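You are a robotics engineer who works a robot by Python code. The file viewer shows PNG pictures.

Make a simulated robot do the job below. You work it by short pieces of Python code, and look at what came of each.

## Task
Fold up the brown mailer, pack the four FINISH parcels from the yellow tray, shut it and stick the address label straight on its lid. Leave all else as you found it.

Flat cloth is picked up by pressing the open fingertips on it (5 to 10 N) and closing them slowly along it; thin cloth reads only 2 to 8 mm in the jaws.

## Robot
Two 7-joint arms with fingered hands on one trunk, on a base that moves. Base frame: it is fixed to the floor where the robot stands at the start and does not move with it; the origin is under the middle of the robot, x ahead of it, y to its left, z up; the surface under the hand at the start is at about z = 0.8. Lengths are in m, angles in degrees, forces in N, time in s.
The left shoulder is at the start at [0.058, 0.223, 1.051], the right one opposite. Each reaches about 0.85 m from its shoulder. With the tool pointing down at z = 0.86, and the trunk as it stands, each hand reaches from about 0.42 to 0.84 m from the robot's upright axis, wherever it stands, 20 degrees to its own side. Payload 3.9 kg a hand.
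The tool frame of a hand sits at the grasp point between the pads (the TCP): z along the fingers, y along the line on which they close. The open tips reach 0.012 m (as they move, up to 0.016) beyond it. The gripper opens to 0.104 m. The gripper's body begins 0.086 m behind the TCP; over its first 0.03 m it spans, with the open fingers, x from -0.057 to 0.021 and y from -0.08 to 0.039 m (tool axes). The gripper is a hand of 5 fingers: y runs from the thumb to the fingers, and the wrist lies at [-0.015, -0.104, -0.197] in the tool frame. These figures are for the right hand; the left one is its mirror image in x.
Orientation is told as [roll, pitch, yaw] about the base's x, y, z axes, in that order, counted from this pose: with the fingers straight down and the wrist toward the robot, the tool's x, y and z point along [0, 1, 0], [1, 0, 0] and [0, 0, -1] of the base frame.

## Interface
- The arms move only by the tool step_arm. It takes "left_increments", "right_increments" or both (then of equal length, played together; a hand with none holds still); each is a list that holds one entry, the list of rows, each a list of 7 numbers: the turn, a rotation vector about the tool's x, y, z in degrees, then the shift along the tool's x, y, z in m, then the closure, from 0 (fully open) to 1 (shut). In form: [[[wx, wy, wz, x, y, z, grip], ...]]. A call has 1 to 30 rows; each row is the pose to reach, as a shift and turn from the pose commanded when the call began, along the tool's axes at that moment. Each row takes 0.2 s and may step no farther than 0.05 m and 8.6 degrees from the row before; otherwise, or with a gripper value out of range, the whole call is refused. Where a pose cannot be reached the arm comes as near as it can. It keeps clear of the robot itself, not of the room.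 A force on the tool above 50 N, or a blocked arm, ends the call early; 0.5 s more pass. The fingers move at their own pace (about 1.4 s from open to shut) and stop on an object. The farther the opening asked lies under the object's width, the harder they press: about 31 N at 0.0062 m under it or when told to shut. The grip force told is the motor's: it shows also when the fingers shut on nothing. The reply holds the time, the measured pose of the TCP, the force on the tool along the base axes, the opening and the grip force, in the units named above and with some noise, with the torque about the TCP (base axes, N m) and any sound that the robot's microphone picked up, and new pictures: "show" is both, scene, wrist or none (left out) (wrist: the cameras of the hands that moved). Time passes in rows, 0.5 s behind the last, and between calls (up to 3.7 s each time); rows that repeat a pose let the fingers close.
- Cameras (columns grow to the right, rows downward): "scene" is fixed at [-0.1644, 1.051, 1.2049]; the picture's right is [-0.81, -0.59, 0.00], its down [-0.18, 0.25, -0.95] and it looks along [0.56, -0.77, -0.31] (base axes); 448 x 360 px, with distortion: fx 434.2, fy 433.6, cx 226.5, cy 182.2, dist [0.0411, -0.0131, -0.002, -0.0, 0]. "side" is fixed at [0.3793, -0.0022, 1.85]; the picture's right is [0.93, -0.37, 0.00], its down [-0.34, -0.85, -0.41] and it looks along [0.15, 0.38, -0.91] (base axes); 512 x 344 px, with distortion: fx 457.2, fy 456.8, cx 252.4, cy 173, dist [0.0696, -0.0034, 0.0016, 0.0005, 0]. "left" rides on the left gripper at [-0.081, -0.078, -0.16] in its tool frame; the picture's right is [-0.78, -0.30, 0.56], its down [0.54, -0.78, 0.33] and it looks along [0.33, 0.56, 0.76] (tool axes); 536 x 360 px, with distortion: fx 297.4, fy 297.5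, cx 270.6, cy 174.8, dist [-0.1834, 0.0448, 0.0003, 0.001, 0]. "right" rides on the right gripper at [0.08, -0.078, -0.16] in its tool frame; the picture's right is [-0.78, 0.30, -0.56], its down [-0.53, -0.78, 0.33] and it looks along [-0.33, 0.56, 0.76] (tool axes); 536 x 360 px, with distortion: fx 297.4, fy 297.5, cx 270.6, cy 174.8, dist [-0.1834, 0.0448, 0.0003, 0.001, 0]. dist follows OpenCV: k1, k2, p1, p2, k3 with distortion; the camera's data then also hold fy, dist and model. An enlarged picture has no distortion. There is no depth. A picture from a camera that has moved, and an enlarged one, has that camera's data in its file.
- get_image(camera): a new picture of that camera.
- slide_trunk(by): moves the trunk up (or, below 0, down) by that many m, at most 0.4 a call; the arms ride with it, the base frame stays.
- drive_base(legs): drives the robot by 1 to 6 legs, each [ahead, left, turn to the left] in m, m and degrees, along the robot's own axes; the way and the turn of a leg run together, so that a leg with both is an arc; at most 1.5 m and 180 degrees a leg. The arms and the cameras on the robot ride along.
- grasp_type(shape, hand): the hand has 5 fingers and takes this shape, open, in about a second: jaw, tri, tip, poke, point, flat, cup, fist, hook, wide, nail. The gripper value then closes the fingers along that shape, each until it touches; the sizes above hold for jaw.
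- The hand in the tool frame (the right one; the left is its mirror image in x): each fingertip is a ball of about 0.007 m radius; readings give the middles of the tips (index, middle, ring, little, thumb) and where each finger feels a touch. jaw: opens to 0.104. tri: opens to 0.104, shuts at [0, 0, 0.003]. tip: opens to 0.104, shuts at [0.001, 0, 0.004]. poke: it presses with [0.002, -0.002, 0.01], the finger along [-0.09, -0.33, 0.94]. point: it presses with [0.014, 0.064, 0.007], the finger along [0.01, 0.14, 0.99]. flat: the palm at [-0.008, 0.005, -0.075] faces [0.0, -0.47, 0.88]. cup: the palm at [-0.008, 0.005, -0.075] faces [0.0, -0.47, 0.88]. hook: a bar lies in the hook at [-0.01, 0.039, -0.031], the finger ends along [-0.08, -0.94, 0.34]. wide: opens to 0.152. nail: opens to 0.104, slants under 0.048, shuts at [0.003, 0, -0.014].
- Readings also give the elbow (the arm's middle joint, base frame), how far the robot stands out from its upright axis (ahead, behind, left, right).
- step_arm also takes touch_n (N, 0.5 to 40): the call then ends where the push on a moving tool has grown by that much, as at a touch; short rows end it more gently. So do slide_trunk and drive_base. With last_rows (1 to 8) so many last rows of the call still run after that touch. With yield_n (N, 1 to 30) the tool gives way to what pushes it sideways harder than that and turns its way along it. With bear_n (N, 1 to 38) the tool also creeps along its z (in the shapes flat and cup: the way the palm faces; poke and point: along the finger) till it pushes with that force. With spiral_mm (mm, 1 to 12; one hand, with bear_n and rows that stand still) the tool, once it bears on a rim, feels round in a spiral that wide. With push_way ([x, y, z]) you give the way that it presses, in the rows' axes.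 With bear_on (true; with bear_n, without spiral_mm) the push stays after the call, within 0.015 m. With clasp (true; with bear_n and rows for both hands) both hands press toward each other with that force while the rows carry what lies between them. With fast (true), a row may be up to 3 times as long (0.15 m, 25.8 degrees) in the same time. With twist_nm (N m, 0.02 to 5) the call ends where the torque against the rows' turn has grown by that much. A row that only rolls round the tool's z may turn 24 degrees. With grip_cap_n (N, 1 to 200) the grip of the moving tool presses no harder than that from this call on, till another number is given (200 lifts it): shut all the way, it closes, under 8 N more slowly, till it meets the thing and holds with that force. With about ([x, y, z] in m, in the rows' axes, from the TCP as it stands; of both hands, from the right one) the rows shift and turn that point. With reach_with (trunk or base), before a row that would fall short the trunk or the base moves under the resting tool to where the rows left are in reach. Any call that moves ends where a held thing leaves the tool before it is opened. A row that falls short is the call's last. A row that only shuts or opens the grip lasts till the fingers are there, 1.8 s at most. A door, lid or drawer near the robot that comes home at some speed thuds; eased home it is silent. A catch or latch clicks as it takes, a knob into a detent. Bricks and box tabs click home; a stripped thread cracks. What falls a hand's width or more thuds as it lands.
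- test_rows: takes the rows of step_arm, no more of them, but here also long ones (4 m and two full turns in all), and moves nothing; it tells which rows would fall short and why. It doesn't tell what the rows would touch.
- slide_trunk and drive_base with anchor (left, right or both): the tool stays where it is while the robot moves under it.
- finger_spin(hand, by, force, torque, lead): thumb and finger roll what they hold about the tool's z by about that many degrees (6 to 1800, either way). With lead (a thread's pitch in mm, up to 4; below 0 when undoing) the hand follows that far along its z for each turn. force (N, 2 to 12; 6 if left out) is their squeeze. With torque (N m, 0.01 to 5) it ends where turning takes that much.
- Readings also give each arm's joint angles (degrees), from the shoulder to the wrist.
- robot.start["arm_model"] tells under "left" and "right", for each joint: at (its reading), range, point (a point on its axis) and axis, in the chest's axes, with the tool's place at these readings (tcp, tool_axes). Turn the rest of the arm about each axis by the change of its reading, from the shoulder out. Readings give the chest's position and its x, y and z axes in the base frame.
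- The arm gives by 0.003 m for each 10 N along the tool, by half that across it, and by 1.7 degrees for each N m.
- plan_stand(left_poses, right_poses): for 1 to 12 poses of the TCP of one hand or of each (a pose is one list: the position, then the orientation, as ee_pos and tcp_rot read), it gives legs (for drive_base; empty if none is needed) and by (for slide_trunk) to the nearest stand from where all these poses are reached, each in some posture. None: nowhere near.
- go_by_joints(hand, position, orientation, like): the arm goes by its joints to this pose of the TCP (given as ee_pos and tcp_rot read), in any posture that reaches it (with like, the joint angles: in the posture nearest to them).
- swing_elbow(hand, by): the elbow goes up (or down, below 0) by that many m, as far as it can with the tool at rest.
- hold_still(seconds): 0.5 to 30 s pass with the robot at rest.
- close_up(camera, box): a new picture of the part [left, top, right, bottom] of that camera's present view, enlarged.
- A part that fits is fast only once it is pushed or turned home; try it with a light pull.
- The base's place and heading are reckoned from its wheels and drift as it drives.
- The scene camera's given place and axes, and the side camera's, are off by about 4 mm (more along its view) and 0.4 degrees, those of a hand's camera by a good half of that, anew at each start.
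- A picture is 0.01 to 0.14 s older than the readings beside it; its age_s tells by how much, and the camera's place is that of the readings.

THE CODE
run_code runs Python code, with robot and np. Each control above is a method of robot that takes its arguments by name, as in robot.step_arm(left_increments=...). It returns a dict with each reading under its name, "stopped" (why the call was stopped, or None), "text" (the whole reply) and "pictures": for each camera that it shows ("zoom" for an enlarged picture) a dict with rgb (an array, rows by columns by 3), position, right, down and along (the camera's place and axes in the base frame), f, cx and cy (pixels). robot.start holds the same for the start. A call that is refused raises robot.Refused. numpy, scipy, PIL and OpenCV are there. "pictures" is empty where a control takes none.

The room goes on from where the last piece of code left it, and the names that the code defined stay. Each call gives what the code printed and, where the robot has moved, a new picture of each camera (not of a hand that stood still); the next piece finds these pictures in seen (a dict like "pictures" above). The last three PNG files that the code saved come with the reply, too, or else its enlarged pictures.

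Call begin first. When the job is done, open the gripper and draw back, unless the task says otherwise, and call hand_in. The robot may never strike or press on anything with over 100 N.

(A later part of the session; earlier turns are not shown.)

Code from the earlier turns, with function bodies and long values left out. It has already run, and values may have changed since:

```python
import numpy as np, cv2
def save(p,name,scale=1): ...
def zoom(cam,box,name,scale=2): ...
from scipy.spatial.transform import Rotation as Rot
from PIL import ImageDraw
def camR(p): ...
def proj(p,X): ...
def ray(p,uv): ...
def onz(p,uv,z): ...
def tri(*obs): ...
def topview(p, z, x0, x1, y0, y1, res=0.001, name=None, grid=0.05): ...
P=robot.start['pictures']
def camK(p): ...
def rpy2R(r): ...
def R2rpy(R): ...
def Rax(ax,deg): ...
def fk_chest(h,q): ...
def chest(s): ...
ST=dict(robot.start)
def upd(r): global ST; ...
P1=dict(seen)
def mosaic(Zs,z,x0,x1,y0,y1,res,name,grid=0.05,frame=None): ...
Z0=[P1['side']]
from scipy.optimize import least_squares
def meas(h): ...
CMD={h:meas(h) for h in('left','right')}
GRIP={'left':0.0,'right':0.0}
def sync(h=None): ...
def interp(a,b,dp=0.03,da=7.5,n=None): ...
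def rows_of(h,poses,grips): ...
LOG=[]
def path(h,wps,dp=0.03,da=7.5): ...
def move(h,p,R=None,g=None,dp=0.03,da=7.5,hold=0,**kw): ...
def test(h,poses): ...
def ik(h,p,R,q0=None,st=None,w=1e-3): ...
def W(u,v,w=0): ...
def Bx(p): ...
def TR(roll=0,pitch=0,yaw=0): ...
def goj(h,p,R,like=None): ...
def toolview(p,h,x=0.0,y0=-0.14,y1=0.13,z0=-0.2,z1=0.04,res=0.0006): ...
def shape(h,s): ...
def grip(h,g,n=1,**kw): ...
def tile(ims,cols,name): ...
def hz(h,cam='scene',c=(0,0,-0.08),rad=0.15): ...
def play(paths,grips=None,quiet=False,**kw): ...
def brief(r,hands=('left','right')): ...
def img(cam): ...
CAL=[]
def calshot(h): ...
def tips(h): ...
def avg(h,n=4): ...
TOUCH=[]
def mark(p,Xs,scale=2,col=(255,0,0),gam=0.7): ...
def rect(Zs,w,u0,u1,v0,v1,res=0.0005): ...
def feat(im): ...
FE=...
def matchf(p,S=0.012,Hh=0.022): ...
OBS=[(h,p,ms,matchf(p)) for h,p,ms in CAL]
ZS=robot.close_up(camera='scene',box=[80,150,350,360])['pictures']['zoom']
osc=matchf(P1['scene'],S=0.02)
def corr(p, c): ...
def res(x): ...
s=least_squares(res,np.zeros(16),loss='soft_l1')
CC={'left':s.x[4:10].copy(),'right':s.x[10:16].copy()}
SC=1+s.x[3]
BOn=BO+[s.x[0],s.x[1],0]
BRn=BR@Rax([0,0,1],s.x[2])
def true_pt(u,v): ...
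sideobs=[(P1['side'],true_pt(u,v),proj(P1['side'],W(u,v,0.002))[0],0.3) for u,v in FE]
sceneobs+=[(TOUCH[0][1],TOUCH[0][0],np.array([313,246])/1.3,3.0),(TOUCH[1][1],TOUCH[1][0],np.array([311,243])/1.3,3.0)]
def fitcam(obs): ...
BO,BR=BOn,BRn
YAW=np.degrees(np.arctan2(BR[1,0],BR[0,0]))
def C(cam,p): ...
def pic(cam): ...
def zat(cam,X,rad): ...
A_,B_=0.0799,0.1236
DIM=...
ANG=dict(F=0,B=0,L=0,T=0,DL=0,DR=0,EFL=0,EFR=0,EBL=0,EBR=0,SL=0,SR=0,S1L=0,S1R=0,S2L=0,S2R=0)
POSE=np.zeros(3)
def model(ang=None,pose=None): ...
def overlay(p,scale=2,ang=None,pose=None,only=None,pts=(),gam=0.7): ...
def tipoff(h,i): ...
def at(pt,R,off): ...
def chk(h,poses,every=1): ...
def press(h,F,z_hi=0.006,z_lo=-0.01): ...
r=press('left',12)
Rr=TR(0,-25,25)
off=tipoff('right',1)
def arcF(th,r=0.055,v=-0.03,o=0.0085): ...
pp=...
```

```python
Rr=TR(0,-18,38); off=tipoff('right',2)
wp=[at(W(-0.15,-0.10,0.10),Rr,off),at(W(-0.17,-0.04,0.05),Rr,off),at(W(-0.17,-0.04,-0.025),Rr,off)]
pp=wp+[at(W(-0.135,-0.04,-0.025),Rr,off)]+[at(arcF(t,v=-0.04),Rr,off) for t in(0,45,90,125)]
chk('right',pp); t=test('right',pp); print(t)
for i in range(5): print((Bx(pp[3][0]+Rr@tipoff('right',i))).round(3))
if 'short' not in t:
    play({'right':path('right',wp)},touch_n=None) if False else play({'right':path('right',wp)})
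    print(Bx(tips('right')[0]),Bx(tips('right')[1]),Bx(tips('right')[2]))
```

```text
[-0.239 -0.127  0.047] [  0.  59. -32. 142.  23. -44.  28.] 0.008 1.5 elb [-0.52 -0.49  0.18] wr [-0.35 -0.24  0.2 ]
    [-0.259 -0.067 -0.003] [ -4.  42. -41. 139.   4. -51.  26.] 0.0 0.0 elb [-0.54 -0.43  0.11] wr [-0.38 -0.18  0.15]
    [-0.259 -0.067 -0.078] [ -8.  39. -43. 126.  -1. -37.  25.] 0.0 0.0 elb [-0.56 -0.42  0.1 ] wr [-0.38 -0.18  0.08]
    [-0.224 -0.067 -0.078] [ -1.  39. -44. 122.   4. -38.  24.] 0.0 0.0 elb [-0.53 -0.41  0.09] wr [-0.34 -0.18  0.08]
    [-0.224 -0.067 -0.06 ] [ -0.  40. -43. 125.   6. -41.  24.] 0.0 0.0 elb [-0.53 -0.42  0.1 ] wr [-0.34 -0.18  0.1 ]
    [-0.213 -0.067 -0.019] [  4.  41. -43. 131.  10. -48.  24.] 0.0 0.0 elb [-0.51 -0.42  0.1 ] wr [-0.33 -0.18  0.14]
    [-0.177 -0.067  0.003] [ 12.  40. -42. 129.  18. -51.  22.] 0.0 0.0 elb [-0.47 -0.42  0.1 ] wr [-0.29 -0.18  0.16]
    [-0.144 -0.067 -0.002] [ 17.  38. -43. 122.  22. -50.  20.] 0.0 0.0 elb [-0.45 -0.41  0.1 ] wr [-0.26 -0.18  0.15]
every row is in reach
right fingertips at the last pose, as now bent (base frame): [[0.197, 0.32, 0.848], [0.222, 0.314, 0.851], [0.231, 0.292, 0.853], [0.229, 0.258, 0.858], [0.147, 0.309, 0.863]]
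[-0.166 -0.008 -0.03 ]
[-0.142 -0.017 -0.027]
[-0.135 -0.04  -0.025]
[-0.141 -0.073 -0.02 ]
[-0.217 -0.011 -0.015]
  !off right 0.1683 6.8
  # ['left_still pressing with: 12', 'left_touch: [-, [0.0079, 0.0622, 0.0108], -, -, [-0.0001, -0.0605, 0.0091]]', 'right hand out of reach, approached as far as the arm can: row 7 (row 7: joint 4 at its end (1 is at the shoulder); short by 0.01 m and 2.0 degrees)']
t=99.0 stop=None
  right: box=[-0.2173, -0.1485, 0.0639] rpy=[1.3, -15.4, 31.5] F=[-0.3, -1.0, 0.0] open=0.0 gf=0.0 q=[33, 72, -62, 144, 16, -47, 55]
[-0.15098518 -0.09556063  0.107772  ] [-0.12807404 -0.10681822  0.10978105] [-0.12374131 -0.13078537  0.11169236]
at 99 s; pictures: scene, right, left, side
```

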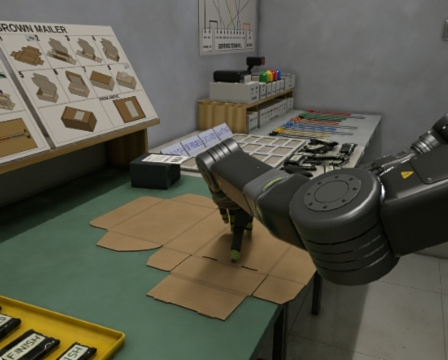

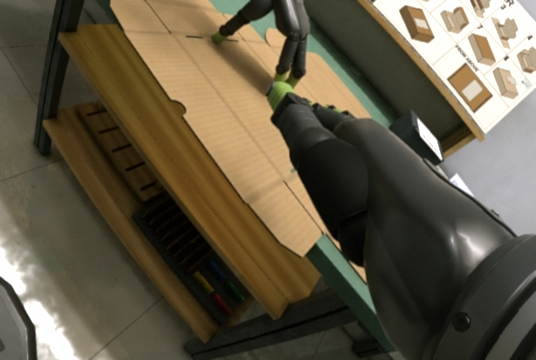

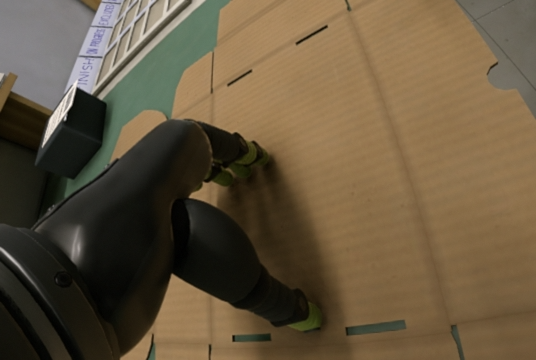

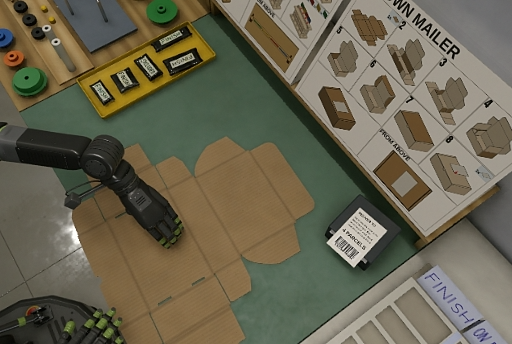

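```python
STD=['clock','trunk','robot x','stands','chest']+[a+b for a in('left','right') for b in('_ee_pos','_tcp_rot','_wrist_force','_torque','_opening','_grasp_force','_shape','_fingertips','_joint angles','_elbow',' joints allow','_still pressing')]
def play(paths,grips=None,quiet=False,**kw):
    n=max(len(v) for v in paths.values()); G={}
    for h in paths:
        paths[h]=list(paths[h])+[paths[h][-1]]*(n-len(paths[h]))
        g=(grips or {}).get(h,None)
        if g is None: g=GRIP[h]
        G[h]=list(g)+[g[-1]]*(n-len(g)) if hasattr(g,'__len__') else [g]*n
    for i in range(0,n,30):
        args={h+'_increments':[rows_of(h,paths[h][i:i+30],G[h][i:i+30])] for h in paths}
        r=upd(robot.step_arm(**args,**kw)); LOG.append(r['text'])
        j=min(n,i+30)-1
        short='out of reach' in r['text']
        if short and not r['stopped']: r['stopped']='SHORT'
        for h in paths:
            GRIP[h]=G[h][j]
            if r['stopped'] or any(k in kw for k in('bear_n','yield_n')): sync(h)
            else:
                CMD[h]=paths[h][j]
                e=np.linalg.norm(meas(h)[0]-CMD[h][0]); ea=np.degrees(np.linalg.norm(Rot.from_matrix(meas(h)[1].T@CMD[h][1]).as_rotvec()))
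                if e>0.006 or ea>2.5: print('  !off',h,round(e,4),round(ea,1))
        extra=[l for l in r['text'].split('\n') if l and not any(l.startswith(k) for k in STD) and not ('touch_n' in kw and l.startswith('stopped in row') and 'as was asked' in l)]
        extra=[l for l in extra if not(l.startswith(('left_touch','right_touch','left_mean','right_mean')) and l.split('_')[0] not in paths)]
        if extra and (not quiet or short or any(not l.startswith(('left_','right_')) for l in extra)): print('  #',extra)
        if r['stopped']: break
    if not quiet: brief(r,list(paths))
    if short: raise RuntimeError('fell short')
    return r
def brief(r,hands=('left','right')):
    s=f"t={r.get('clock')} stop={str(r.get('stopped'))[:70]}"
    for h in hands:
        if h+'_ee_pos' in r:
            s+=f"\n  {h}: box={np.round(Bx(r[h+'_ee_pos']),4).tolist()} rpy={R2rpy(BR.T@rpy2R(r[h+'_tcp_rot'])).round(1).tolist()} F={(BR.T@np.array(r[h+'_wrist_force'])).round(1).tolist()} open={r[h+'_opening']} gf={r[h+'_grasp_force']} q={np.round(r[h+'_joint angles']).astype(int).tolist()}"
    print(s)
def btips(h): return np.array([Bx(t) for t in tips(h)]).round(4)
def force(h,sec=1.0):
    r=upd(robot.hold_still(seconds=sec)); return BR.T@np.array(r.get(h+'_mean force',r[h+'_wrist_force']))
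sync('right')
wp=[at(W(-0.15,-0.07,0.05),TR(0,-15,38),off),at(W(-0.168,-0.04,0.02),Rr,off),at(W(-0.168,-0.04,-0.025),Rr,off)]
pp=path('right',wp); t=test('right',pp); print(t)
if 'short' not in t:
    play({'right':pp}); sync('right'); print(btips('right'))
    play({'right':path('right',[at(W(-0.135,-0.04,-0.025),Rr,off)],dp=0.008)},touch_n=4)
    print(btips('right'),force('right'))
overlay(pic('right'),2,pts=list(tips('right'))).save('a.png')
```

```text
every row is in reach
right fingertips at the last pose, as now bent (base frame): [[0.089, 0.305, 0.77], [0.114, 0.299, 0.774], [0.123, 0.277, 0.776], [0.121, 0.244, 0.78], [0.038, 0.295, 0.785]]
t=100.8 stop=None
  right: box=[-0.2547, -0.0682, -0.0782] rpy=[-0.1, -17.9, 38.2] F=[0.4, -0.5, -0.3] open=0.0 gf=0.0 q=[16, 51, -70, 126, -16, -40, 57]
[[-0.1969 -0.0087 -0.0309]
 [-0.173  -0.0174 -0.0278]
 [-0.1662 -0.0407 -0.0258]
 [-0.1726 -0.074  -0.0208]
 [-0.2479 -0.0124 -0.0156]]
t=102.6 stop=None
  right: box=[-0.2221, -0.0652, -0.0759] rpy=[-0.1, -17.9, 38.2] F=[0.5, 0.3, -0.3] open=0.0 gf=0.0 q=[20, 49, -70, 123, -10, -39, 55]
[[-0.1643 -0.0057 -0.0286]
 [-0.1404 -0.0144 -0.0255]
 [-0.1335 -0.0378 -0.0235]
 [-0.1399 -0.071  -0.0185]
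 [-0.2153 -0.0094 -0.0133]] [ 0.11355022 -0.19775325  0.03      ]
at 104 s; pictures: scene, right, left, side, a.png
```

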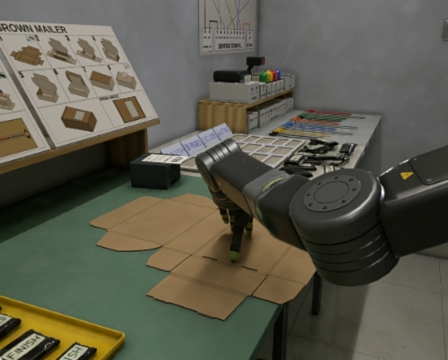

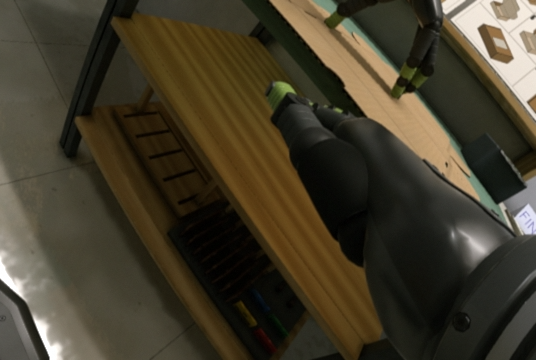

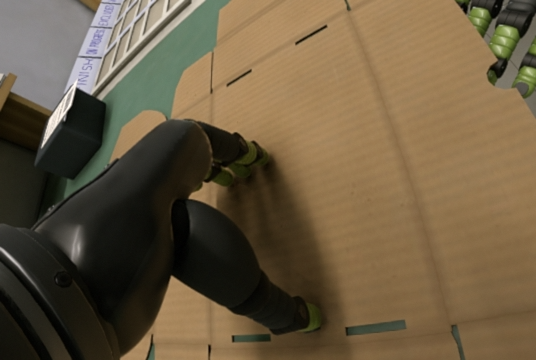

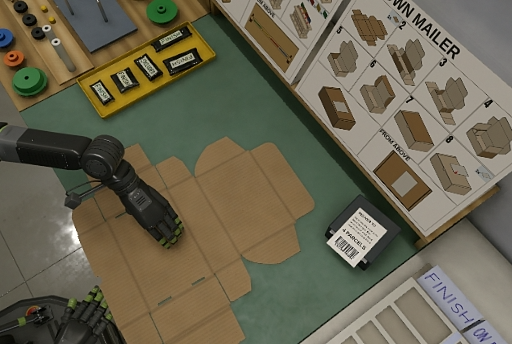

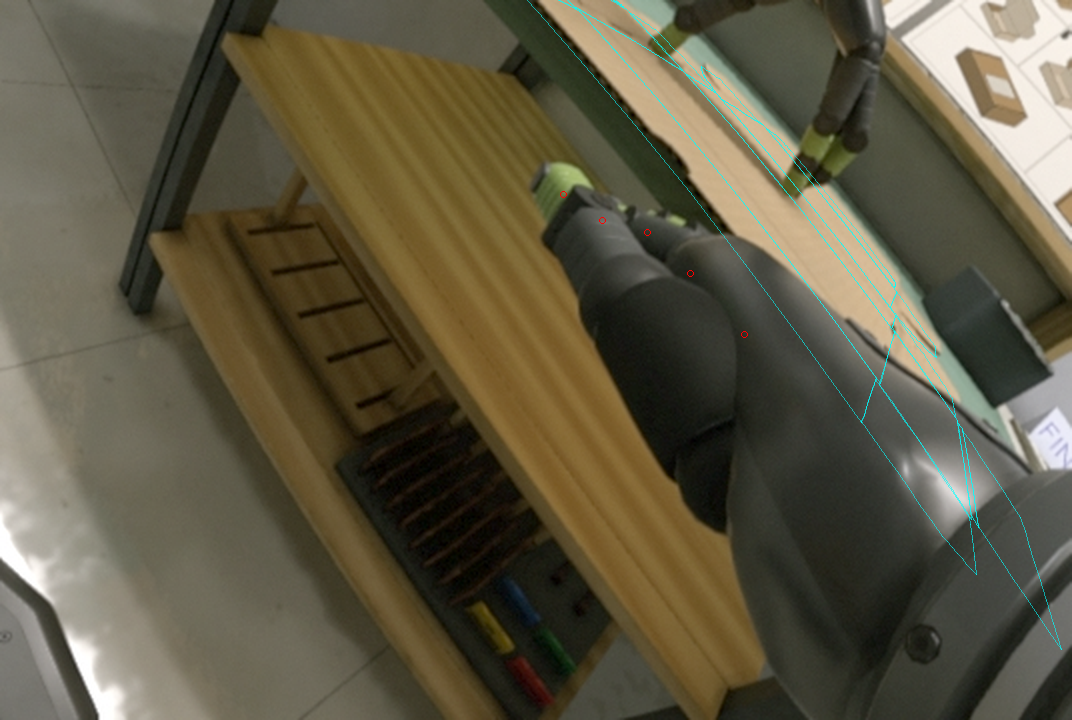

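```python
def arc(h,fn,t0,t1,R,off,step=5,**kw):
    n=max(1,int(round(abs(t1-t0)/step)))
    pp=[at(fn(t),R(t) if callable(R) else R,off) for t in np.linspace(t0,t1,n+1)]
    return play({h:path(h,pp[:1],dp=0.008)+pp[1:]},**kw)
ims=[]
f=lambda t:arcF(t,v=-0.04)
for a,b in((0,20),(20,45),(45,70),(70,90)):
    r=arc('right',f,a,b,Rr,off,touch_n=10,quiet=True)
    print(b,r['stopped'],force('right').round(2),ST.get('right_touch'),btips('right')[2])
    ims.append(overlay(pic('left'),1.2,ang=dict(F=b)))
    if r['stopped']: break
tile(ims,2,'a.png')
```

```text
20 None [-1.39 -0.64 -3.44] [None, None, [-0.0354, 0.087, -0.0439], None, None] [-0.1355 -0.0383  0.0111]
45 None [-3.13  0.27 -3.81] [None, None, [-0.0368, 0.1007, -0.0307], None, None] [-0.1253 -0.0389  0.0343]
70 None [-4.44 -1.05 -4.46] [None, None, [-0.0371, 0.1079, -0.028], None, None] [-0.1033 -0.0379  0.0523]
90 None [-3.67  0.03 -1.41] [None, None, [-0.0383, 0.1078, -0.03], None, None] [-0.0855 -0.0387  0.0673]
at 118 s; pictures: scene, right, side, a.png
```

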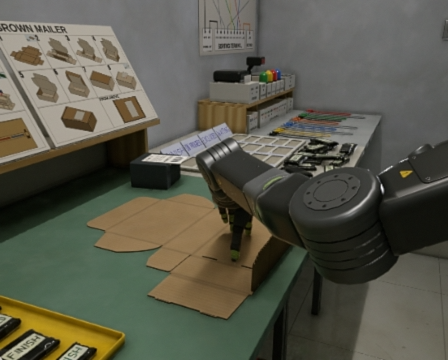

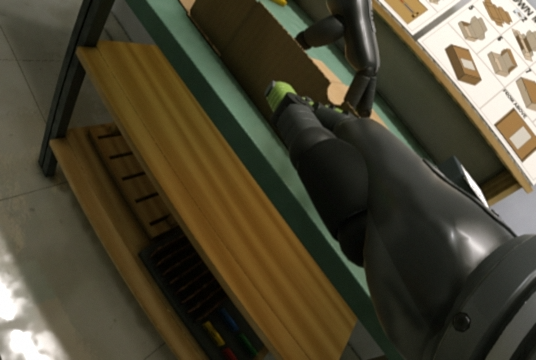

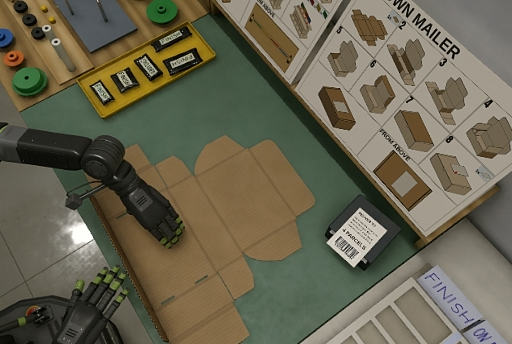

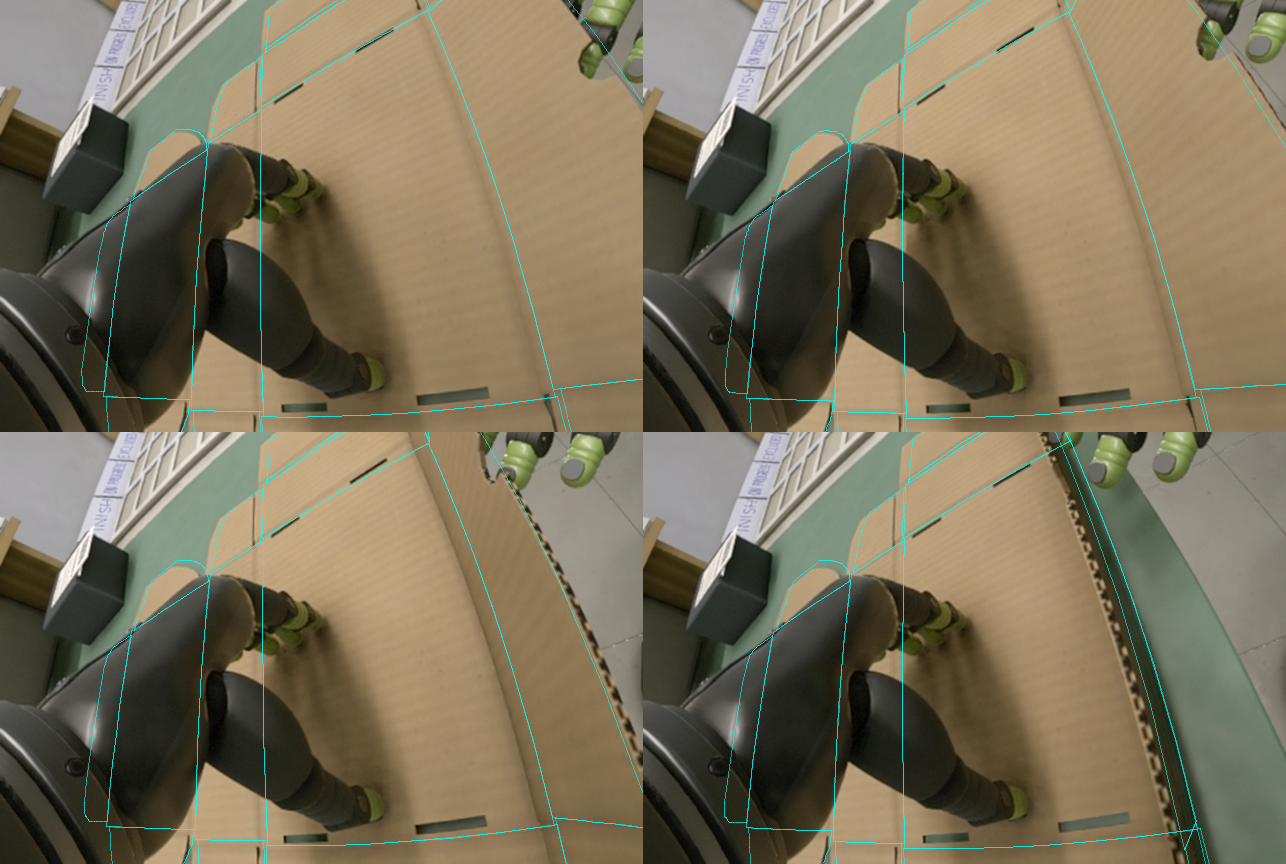

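```python
print(ST['right_fingertips'],Bx(meas('right')[0]),Bx(CMD['right'][0]))
off=tipoff('right',2)
f=lambda t:arcF(t,r=0.055,v=-0.04)+BR@np.array([0.003,0,0])
r=arc('right',f,90,120,Rr,off,touch_n=10)
print(force('right').round(2),btips('right'))
a=overlay(pic('left'),1.2,ang=dict(F=120),only=['F','floor'])
b=overlay(zat('scene',W(-0.05,0.15,0.03),0.1),1.4,ang=dict(F=120),only=['F','floor','EFL'])
play({'right':path('right',[at(W(-0.125,-0.04,0.06),Rr,off)],dp=0.008)})
c=overlay(pic('left'),1.2,ang=dict(F=90),only=['F','floor'])
d=overlay(zat('scene',W(-0.05,0.15,0.03),0.1),1.4,ang=dict(F=90),only=['F','floor','EFL'])
tile([a,b,c,d],2,'a.png')
overlay(zat('side',W(0,0,0.0),0.22),2,ang=dict(F=90)).save('b.png')
```

```text
[[0.0116, 0.0935, -0.0204], [-0.0106, 0.1065, -0.0185], [-0.0348, 0.1022, -0.0307], [-0.0547, 0.0754, -0.0363], [0.0396, 0.0572, -0.0474]] [-0.17560651 -0.06501205  0.0057    ] [-0.17701067 -0.06709884  0.00349731]
  # ['right_touch: [-, -, [-0.0374, 0.1049, -0.023], -, -]']
t=122.5 stop=None
  right: box=[-0.146, -0.0648, -0.0061] rpy=[-0.2, -18.7, 38.0] F=[-5.3, -0.1, 1.9] open=0.0 gf=0.1 q=[37, 49, -70, 122, 10, -42, 48]
[-4.13 -0.14  1.86] [[-0.088  -0.006   0.0443]
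 [-0.0647 -0.0147  0.0453]
 [-0.0602 -0.0373  0.0486]
 [-0.0653 -0.071   0.0524]
 [-0.1398 -0.0095  0.0566]]
t=126.9 stop=None
  right: box=[-0.2144, -0.0653, 0.0001] rpy=[0.1, -18.1, 37.7] F=[-0.8, 0.3, 0.1] open=0.0 gf=0.0 q=[28, 52, -69, 134, 1, -49, 52]
at 129 s; pictures: scene, right, side, a.png, b.png
```

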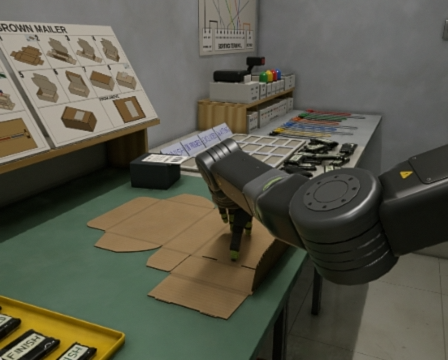

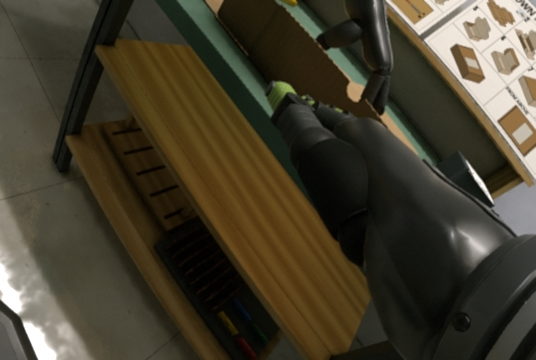

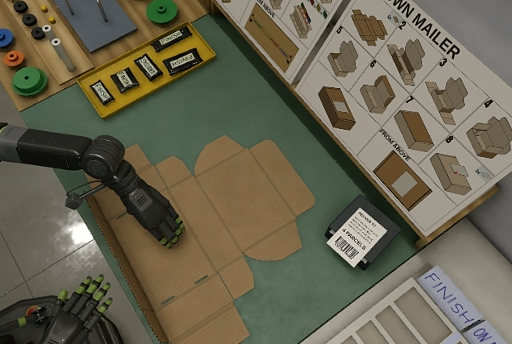

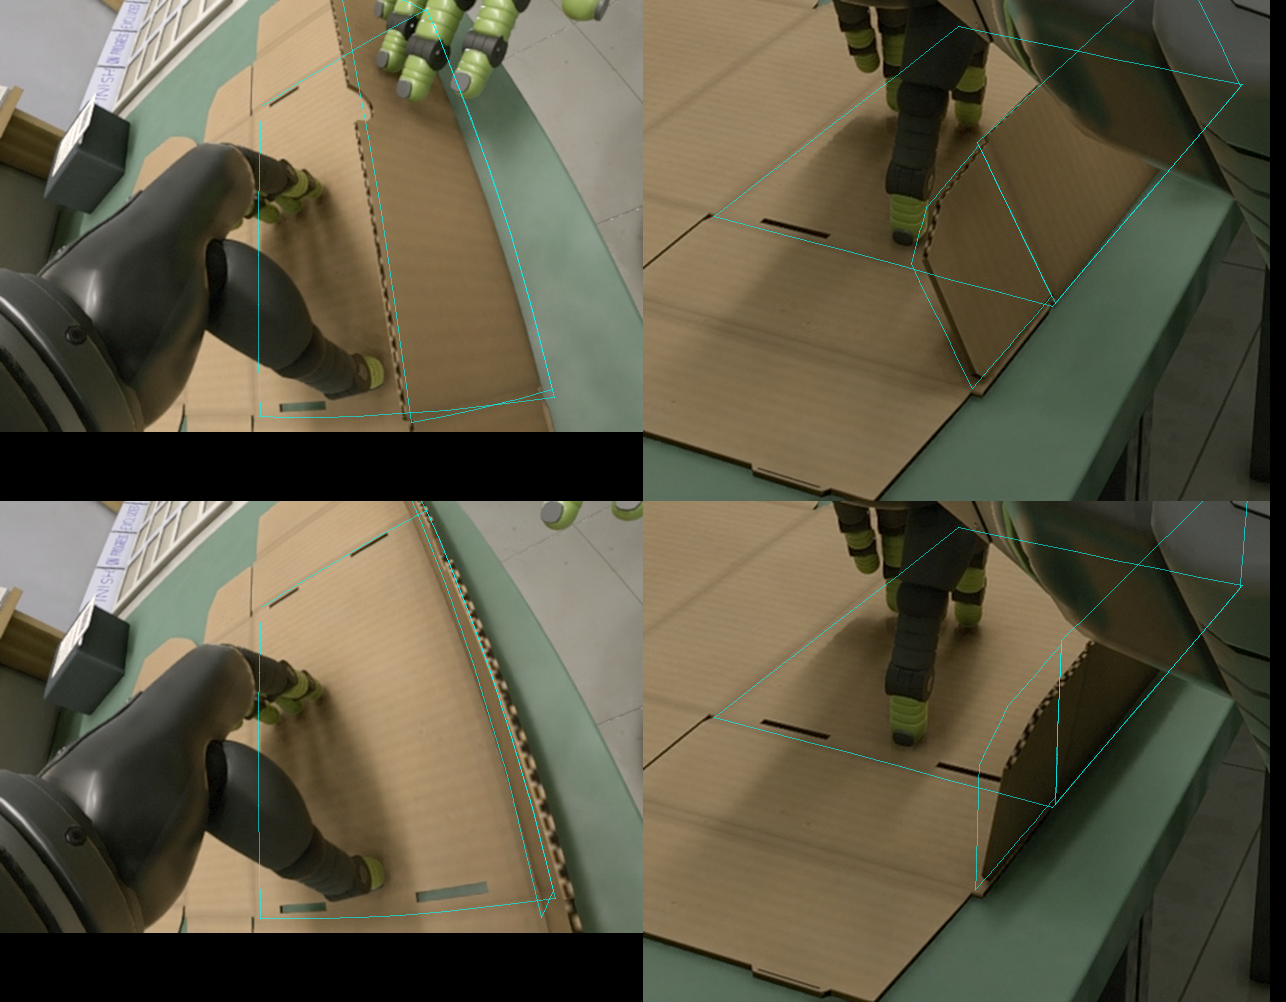

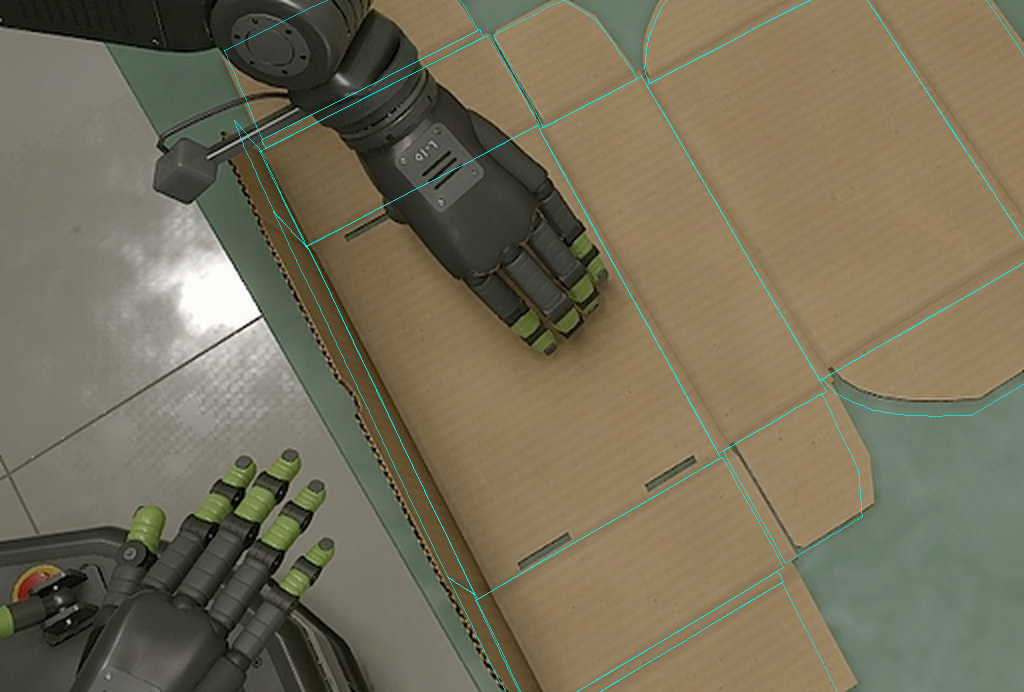

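```python
Z0c=[C('side',z) for z in Z0]
def rect2(Zs,w,u0,u1,v0,v1,res=0.0005,pose=(0,0,0)):
    us=np.arange(u1,u0+1e-9,-res); vs=np.arange(v1,v0+1e-9,-res); V,U=np.meshgrid(vs,us)
    Wd=np.stack([U.ravel(),V.ravel(),np.full(U.size,w)],1)@(BR@Rax([0,0,1],pose[2])).T+W(pose[0],pose[1])
    out=np.zeros(U.shape+(3,),np.uint8); M=np.zeros(U.shape,bool)
    for p in Zs:
        uv=proj(p,Wd).reshape(U.shape+(2,)).astype(np.float32); H,Wd_=p['rgb'].shape[:2]
        m=(uv[...,0]>1)&(uv[...,0]<Wd_-2)&(uv[...,1]>1)&(uv[...,1]<H-2)
        im=cv2.remap(p['rgb'],uv[...,0],uv[...,1],cv2.INTER_CUBIC); out[m]=im[m]; M|=m
    return out,M
def M(u,v,w=0): return W(POSE[0],POSE[1])+BR@Rax([0,0,1],POSE[2])@np.array([u,v,w])
def MR(roll=0,pitch=0,yaw=0): return BR@Rax([0,0,1],POSE[2])@rpy2R([roll,pitch,yaw])
def Mx(p): return Rax([0,0,1],-POSE[2])@(Bx(p)-[POSE[0],POSE[1],0])
def mtips(h): return np.array([Mx(t) for t in tips(h)]).round(4)
def fitpose(ps,fe=None,S=0.014,Hh=0.02,thr=0.8,apply=True):
    global POSE
    src=[];dst=[]
    for p in ps:
      for (u,v) in (fe or FE):
        a,ma=rect2(Z0c,0.0025,u-Hh,u+Hh,v-Hh,v+Hh); b,mb=rect2([p],0.0025,u-Hh-S,u+Hh+S,v-Hh-S,v+Hh+S,pose=POSE)
        if ma.mean()<1 or mb.mean()<0.9: continue
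        c=cv2.matchTemplate(feat(b),feat(a),cv2.TM_CCOEFF_NORMED); _,mx,_,(j,i)=cv2.minMaxLoc(c)
        if mx<thr or min(i,j)==0 or i==c.shape[0]-1 or j==c.shape[1]-1: continue
        src.append((u,v)); dst.append(Bx(M(u+S-i*0.0005,v+S-j*0.0005))[:2])
    src=np.array(src); dst=np.array(dst)
    if len(src)<2: print('fitpose: too few',len(src)); return None
    f=lambda x:((src@Rax([0,0,1],x[2])[:2,:2].T+x[:2]-dst)/0.0007).ravel()
    s=least_squares(f,POSE,loss='cauchy'); e=np.linalg.norm(f(s.x).reshape(-1,2),axis=1)*0.7
    print('pose',s.x.round(4),'n',len(src),'err mm',np.round(e,1).tolist())
    if apply: POSE=s.x
    return s.x
def edge_angle(p,uv,key,panel,x,ang=None,z=0.0):
    # angle of hinge `key` so that the line x=const (along the hinge) of `panel` passes through pixel uv
    o,v=ray(p,uv); best=[]
    for th in np.arange(-30,185,0.5):
        a=dict(ang or {}); a[key]=th; T=model(a)[panel][0]
        q=(T@np.array([x,0,z,1]))[:3]; d=T[:3,1]; n=np.cross(v,d); best.append((np.dot(q-o,n)/np.linalg.norm(n),th))
    b=np.array(best); return [float(b[i,1]) for i in range(len(b)-1) if b[i,0]*b[i+1,0]<=0]
zs=zat('side',W(0.08,0,0.0),0.25); fitpose([zs])
a=zat('scene',W(-0.07,0.16,0.04),0.06)
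upd(robot.hold_still(seconds=15))
b=zat('scene',W(-0.07,0.16,0.04),0.06)
tile([overlay(x,1.5,ang=dict(F=78),only=['F','floor','EFL','SL']) for x in(a,b)],2,'a.png')
```

```text
pose [ 4.1000e-03 -1.3000e-03  1.3903e+00] n 17 err mm [7.7, 0.9, 0.6, 0.7, 0.6, 0.5, 0.9, 0.6, 0.5, 0.3, 0.2, 0.3, 0.6, 0.2, 0.3, 0.5, 0.5]
at 147 s; pictures: scene, side, a.png
```

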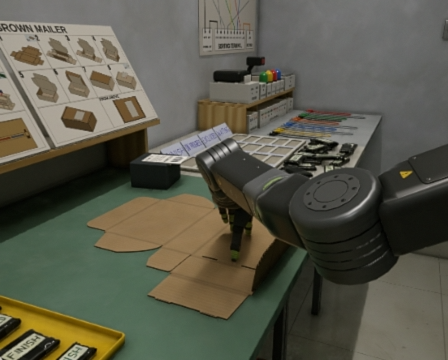

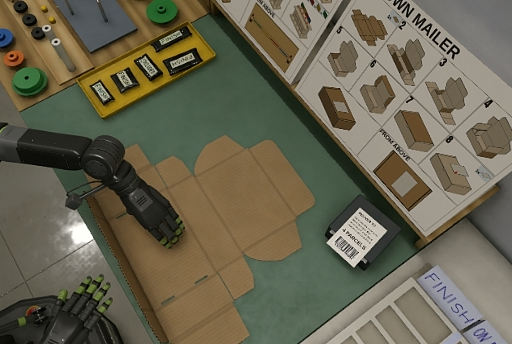

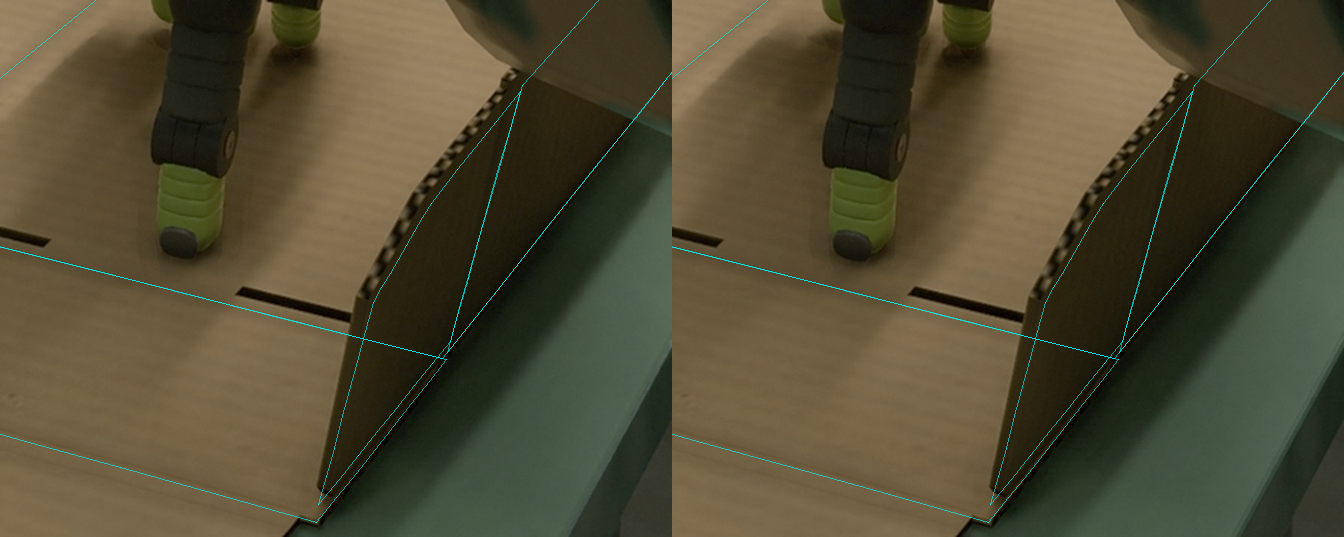

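```python
def wall_angle(t,side):
    # t: tip centre in mailer frame
    d={'F':-(t[0]+A_),'B':t[0]-A_,'L':t[1]-B_,'R':-(t[1]+B_)}[side]; w=t[2]-0.0015
    r=np.hypot(d,w); return np.degrees(np.arctan2(w,d)+np.arcsin(min(1,0.0085/r))),r
def arcF(th,r=0.055,v=-0.03,o=0.0085):
    t=np.radians(th); return M(-A_-r*np.cos(t)-o*np.sin(t),v,0.0015+r*np.sin(t)-o*np.cos(t))
off=tipoff('right',2); print(off)
f=lambda t:arcF(t,r=0.052,v=-0.035)
r=arc('right',f,75,122,Rr,off,touch_n=10)
th=122
for k in range(4):
    a=max(wall_angle(t,'F')[0] for t in mtips('right')[:4]); print(th,a,force('right',0.5).round(2))
    if a>124.5: break
    t2=th+min(6,125.5-a); arc('right',f,th,t2,Rr,off,quiet=True,touch_n=10); th=t2
a=overlay(zat('scene',M(-0.06,0.16,0.04),0.06),1.5,ang=dict(F=125),only=['F','floor','EFL','SL'])
play({'right':path('right',[at(W(-0.12,-0.04,0.06),Rr,off)],dp=0.008)})
fitpose([zat('side',W(0.08,0,0.0),0.25)])
b=overlay(zat('scene',M(-0.06,0.16,0.04),0.06),1.5,ang=dict(F=85),only=['F','floor','EFL','SL'])
tile([a,b],2,'a.png')
```

```text
[-0.0332  0.0981 -0.0233]
  # ['right_touch: [-, -, [-0.0362, 0.1028, -0.0219], -, -]']
t=152.4 stop=None
  right: box=[-0.1432, -0.0635, 0.0001] rpy=[-0.1, -18.5, 38.2] F=[-3.9, 0.2, 0.6] open=0.0 gf=0.0 q=[38, 49, -70, 122, 12, -44, 47]
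122 119.37749815917213 [-3.1   0.16  0.28]
128 126.6000283043074 [-3.23 -0.48  1.73]
t=157.3 stop=None
  right: box=[-0.2059, -0.066, 0.0088] rpy=[0.1, -18.3, 37.9] F=[-0.7, -1.3, -0.8] open=0.0 gf=0.0 q=[31, 52, -70, 134, 3, -50, 52]
pose [ 4.0000e-03 -1.2000e-03  1.3973e+00] n 15 err mm [0.4, 0.4, 0.4, 0.9, 0.4, 0.8, 0.5, 0.8, 0.1, 0.6, 0.1, 0.6, 0.2, 0.2, 0.2]
at 158 s; pictures: scene, right, side, a.png
```

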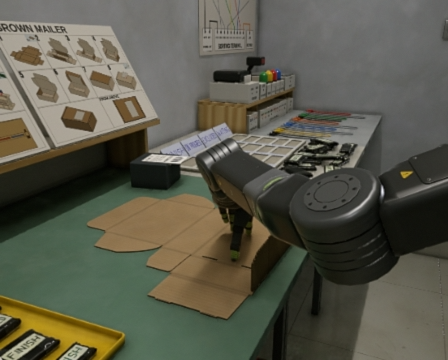

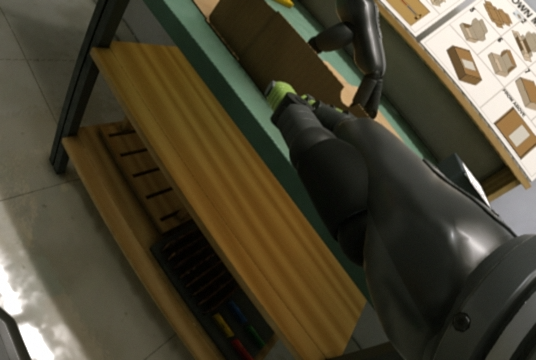

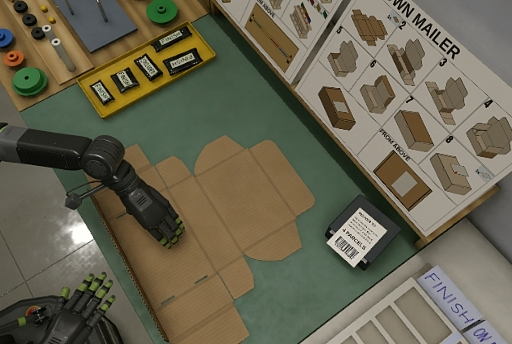

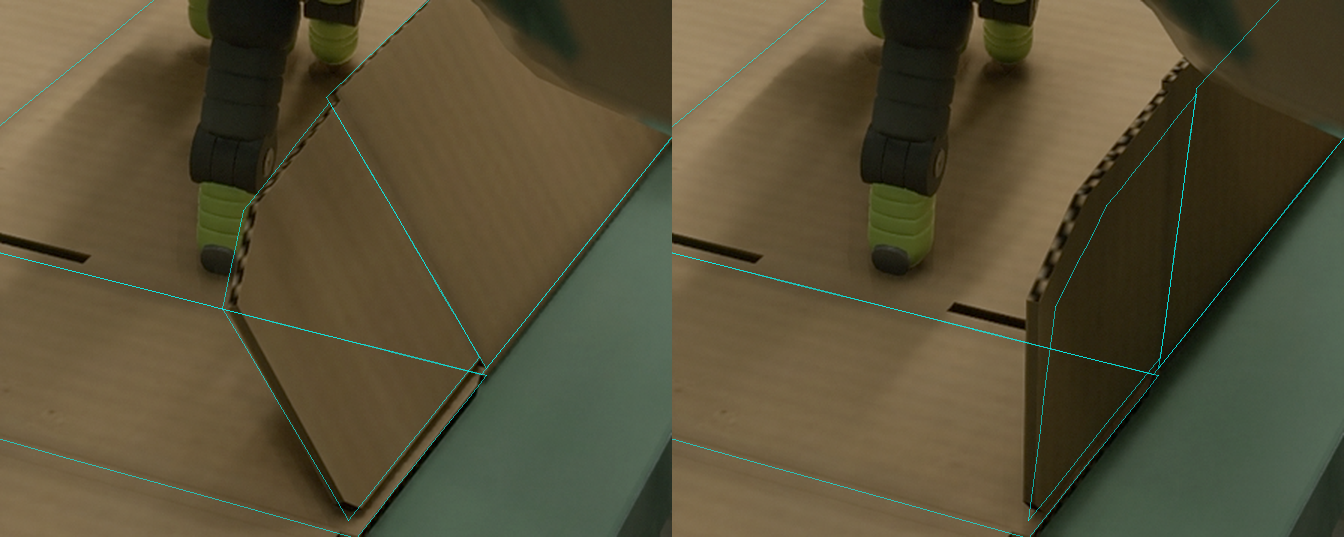

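```python
ANG['F']=90.5
sync('left'); move('left',CMD['left'][0]+[0,0,0.03],dp=0.01,quiet=True); move('left',W(0.03,0.2,0.17),TR(0,0,-20))
pp=path('right',[at(W(-0.11,-0.06,0.11),Rr,off),(W(0.03,-0.2,0.17),TR(0,0,20))]); print(test('right',pp[-30:])); play({'right':pp})
shape('right','jaw')
r=upd(robot.drive_base(legs=[[0.10,0,0]])); sync(); brief(r); print(r['robot x, y, heading'])
move('left',W(0.03,0.2,0.17),TR(0,0,0),quiet=True); move('right',W(0.03,-0.2,0.17),TR(0,0,0),quiet=True)
upd(robot.hold_still(seconds=0.5))
pl,pr=pic('left'),pic('right')
fitpose([pl],apply=False); fitpose([pr],apply=False); a=fitpose([pl,pr],apply=False); b=fitpose([zat('side',W(0.08,0,0.0),0.25)],apply=False)
tile([overlay(pl,1.3),overlay(pr,1.3)],2,'a.png')
```

```text
!off left 0.0099 1.5
  !off left 0.0066 1.2
t=163.4 stop=None
  left: box=[0.0332, 0.1989, 0.1643] rpy=[0.3, 1.1, -20.2] F=[-0.6, 0.4, 0.2] open=0.1037 gf=0.1 q=[76, 42, -64, 91, 62, -72, 25]
every row is in reach
right fingertips at the last pose, as now bent (base frame): [[0.419, 0.201, 0.993], [0.439, 0.187, 0.99], [0.442, 0.164, 0.995], [0.432, 0.133, 1.007], [0.371, 0.209, 1.018]]
t=166.7 stop=None
  right: box=[0.033, -0.1982, 0.1687] rpy=[0.0, 0.1, 19.7] F=[-0.4, 0.6, -0.4] open=0.0 gf=0.0 q=[75, 45, -62, 92, 63, -71, 23]
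t=169.6 stop=None
  left: box=[0.1324, 0.1985, 0.165] rpy=[0.7, 1.2, -19.9] F=[-0.7, -0.8, -0.3] open=0.1037 gf=0.2 q=[76, 42, -64, 91, 62, -72, 25]
  right: box=[0.1301, -0.1989, 0.1699] rpy=[-0.1, 0.0, 19.8] F=[-0.1, 0.2, 0.5] open=0.0962 gf=0.0 q=[75, 45, -62, 93, 63, -71, 23]
[-0.168, 0.2854, 8.1]
pose [ 0.0036 -0.0023  1.3493] n 10 err mm [0.4, 0.5, 0.4, 0.3, 0.8, 0.4, 0.7, 0.2, 0.4, 0.1]
pose [ 0.0034 -0.0019  1.3731] n 9 err mm [0.9, 0.4, 0.8, 0.3, 0.3, 0.4, 1.2, 0.2, 1.2]
pose [ 0.0035 -0.002   1.3432] n 19 err mm [0.6, 0.7, 0.6, 0.3, 0.7, 0.3, 0.5, 0.4, 0.2, 0.3, 1.0, 0.5, 1.0, 0.2, 0.2, 0.4, 1.2, 0.2, 1.3]
pose [ 4.0000e-03 -1.0000e-03  1.4036e+00] n 15 err mm [0.2, 0.2, 0.2, 0.3, 0.3, 0.6, 0.3, 0.3, 0.3, 0.3, 0.7, 0.7, 0.2, 0.2, 0.2]
at 175 s; pictures: scene, right, left, side, a.png
```

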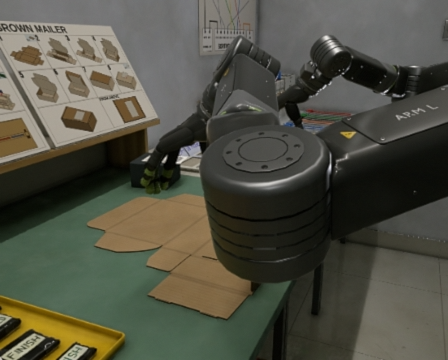

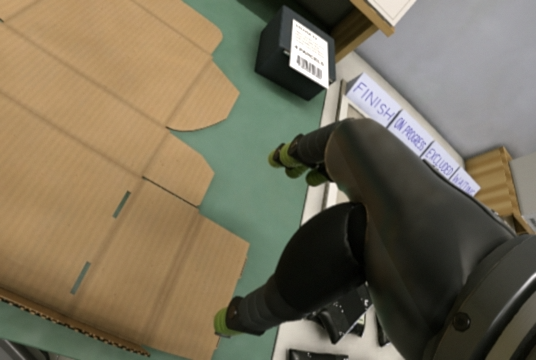

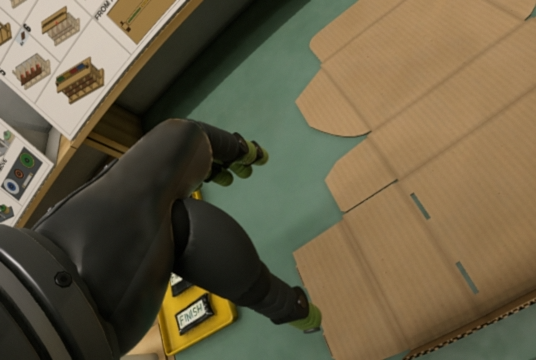

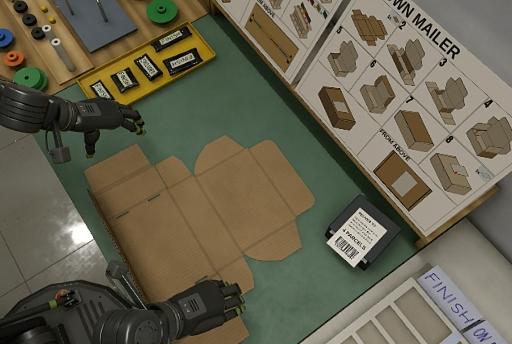

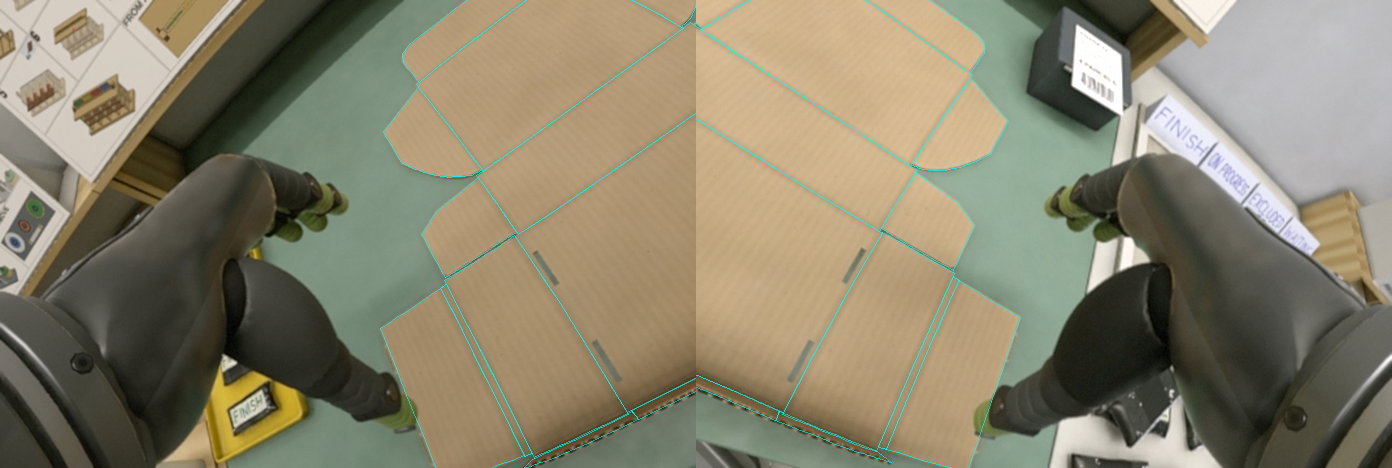

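```python
sync()
move('left',W(0.03,0.30,0.15),TR(0,0,-30))
shape('left','flat'); upd(robot.hold_still(seconds=1.5)); print(ST['left_fingertips'])
offL=tipoff('left',1)
def arcB(th,r=0.12,v=0.10,o=0.01):
    t=np.radians(th); return M(A_+r*np.cos(t)+o*np.sin(t),v,0.0015+r*np.sin(t)-o*np.cos(t))
pp=[at(M(0.21,0.21,0.012),MR(0,-12,-65),offL),at(M(0.21,0.11,0.012),MR(0,-12,-65),offL)]+[at(arcB(t),MR(0,-12,y),offL) for t,y in((30,-72),(60,-82),(90,-95),(127,-100))]
chk('left',pp); print(test('left',pp))
for k in (1,):
    for i in range(5): print(Mx(pp[k][0]+pp[k][1]@tipoff('left',i)).round(3))
pr=[(M(-A_,0.03,0.12),MR()),(M(-A_,0.03,0.045),MR()),(M(-A_,0.03,0.15),MR(8,-15,0))]
chk('right',pr); print(test('right',pr))
```

```text
t=179.1 stop=None
  left: box=[0.028, 0.2998, 0.1498] rpy=[-0.4, 0.1, -29.9] F=[0.4, -0.5, -0.8] open=0.1037 gf=0.0 q=[68, 69, -61, 109, 79, -61, 8]
[[-0.0111, 0.093, -0.0192], [0.011, 0.1022, -0.0132], [0.0335, 0.0968, -0.0224], [0.0534, 0.0732, -0.0331], [-0.0403, 0.056, -0.0461]]
    [ 0.156  0.296 -0.022] [ 58.  33. -44.  38. 103. -67. -82.] 0.0 0.0 elb [-0.19  0.4   0.21] wr [0.11 0.43 0.15]
    [ 0.158  0.196 -0.022] [ 55.  29. -48.  51.  97. -58. -67.] 0.0 0.0 elb [-0.19  0.38  0.19] wr [0.11 0.33 0.15]
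    [0.148 0.191 0.019] [ 58.  31. -48.  55.  98. -66. -68.] 0.0 0.0 elb [-0.18  0.38  0.2 ] wr [0.11 0.33 0.19]
    [0.123 0.197 0.066] [ 62.  33. -48.  59. 102. -76. -70.] 0.0 0.0 elb [-0.18  0.4   0.22] wr [0.11 0.34 0.24]
    [0.087 0.199 0.087] [ 63.  35. -48.  62. 105. -86. -76.] 0.0 0.0 elb [-0.18  0.41  0.23] wr [0.11 0.34 0.26]
    [0.021 0.197 0.069] [ 54.  43. -48.  79. 108. -83. -75.] 0.0 0.0 elb [-0.23  0.44  0.21] wr [0.06 0.34 0.24]
every row is in reach
left fingertips at the last pose, as now bent (base frame): [[0.263, 0.45, 0.911], [0.285, 0.438, 0.907], [0.307, 0.446, 0.914], [0.328, 0.47, 0.919], [0.234, 0.491, 0.928]]
[0.186 0.11  0.016]
[0.21  0.11  0.012]
[0.227 0.126 0.02 ]
[0.235 0.157 0.025]
[0.142 0.135 0.035]
    [-0.077  0.027  0.12 ] [  72.   15.  -80.  123.   37. -109.   92.] 0.0 0.0 elb [-0.12 -0.28  0.25] wr [-0.18  0.01  0.32]
    [-0.077  0.027  0.045] [  66.   17.  -88.  119.   27. -101.   93.] 0.0 0.0 elb [-0.14 -0.29  0.21] wr [-0.18  0.01  0.24]
    [-0.077  0.027  0.15 ] [  72.   18.  -84.  134.   21. -108.   97.] 0.0 0.0 elb [-0.13 -0.3   0.25] wr [-0.23 -0.02  0.31]
every row is in reach
right fingertips at the last pose, as now bent (base frame): [[0.253, 0.371, 0.963], [0.258, 0.355, 0.96], [0.262, 0.338, 0.962], [0.257, 0.319, 0.977], [0.142, 0.346, 0.933]]
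at 184 s; pictures: scene, left, side
```

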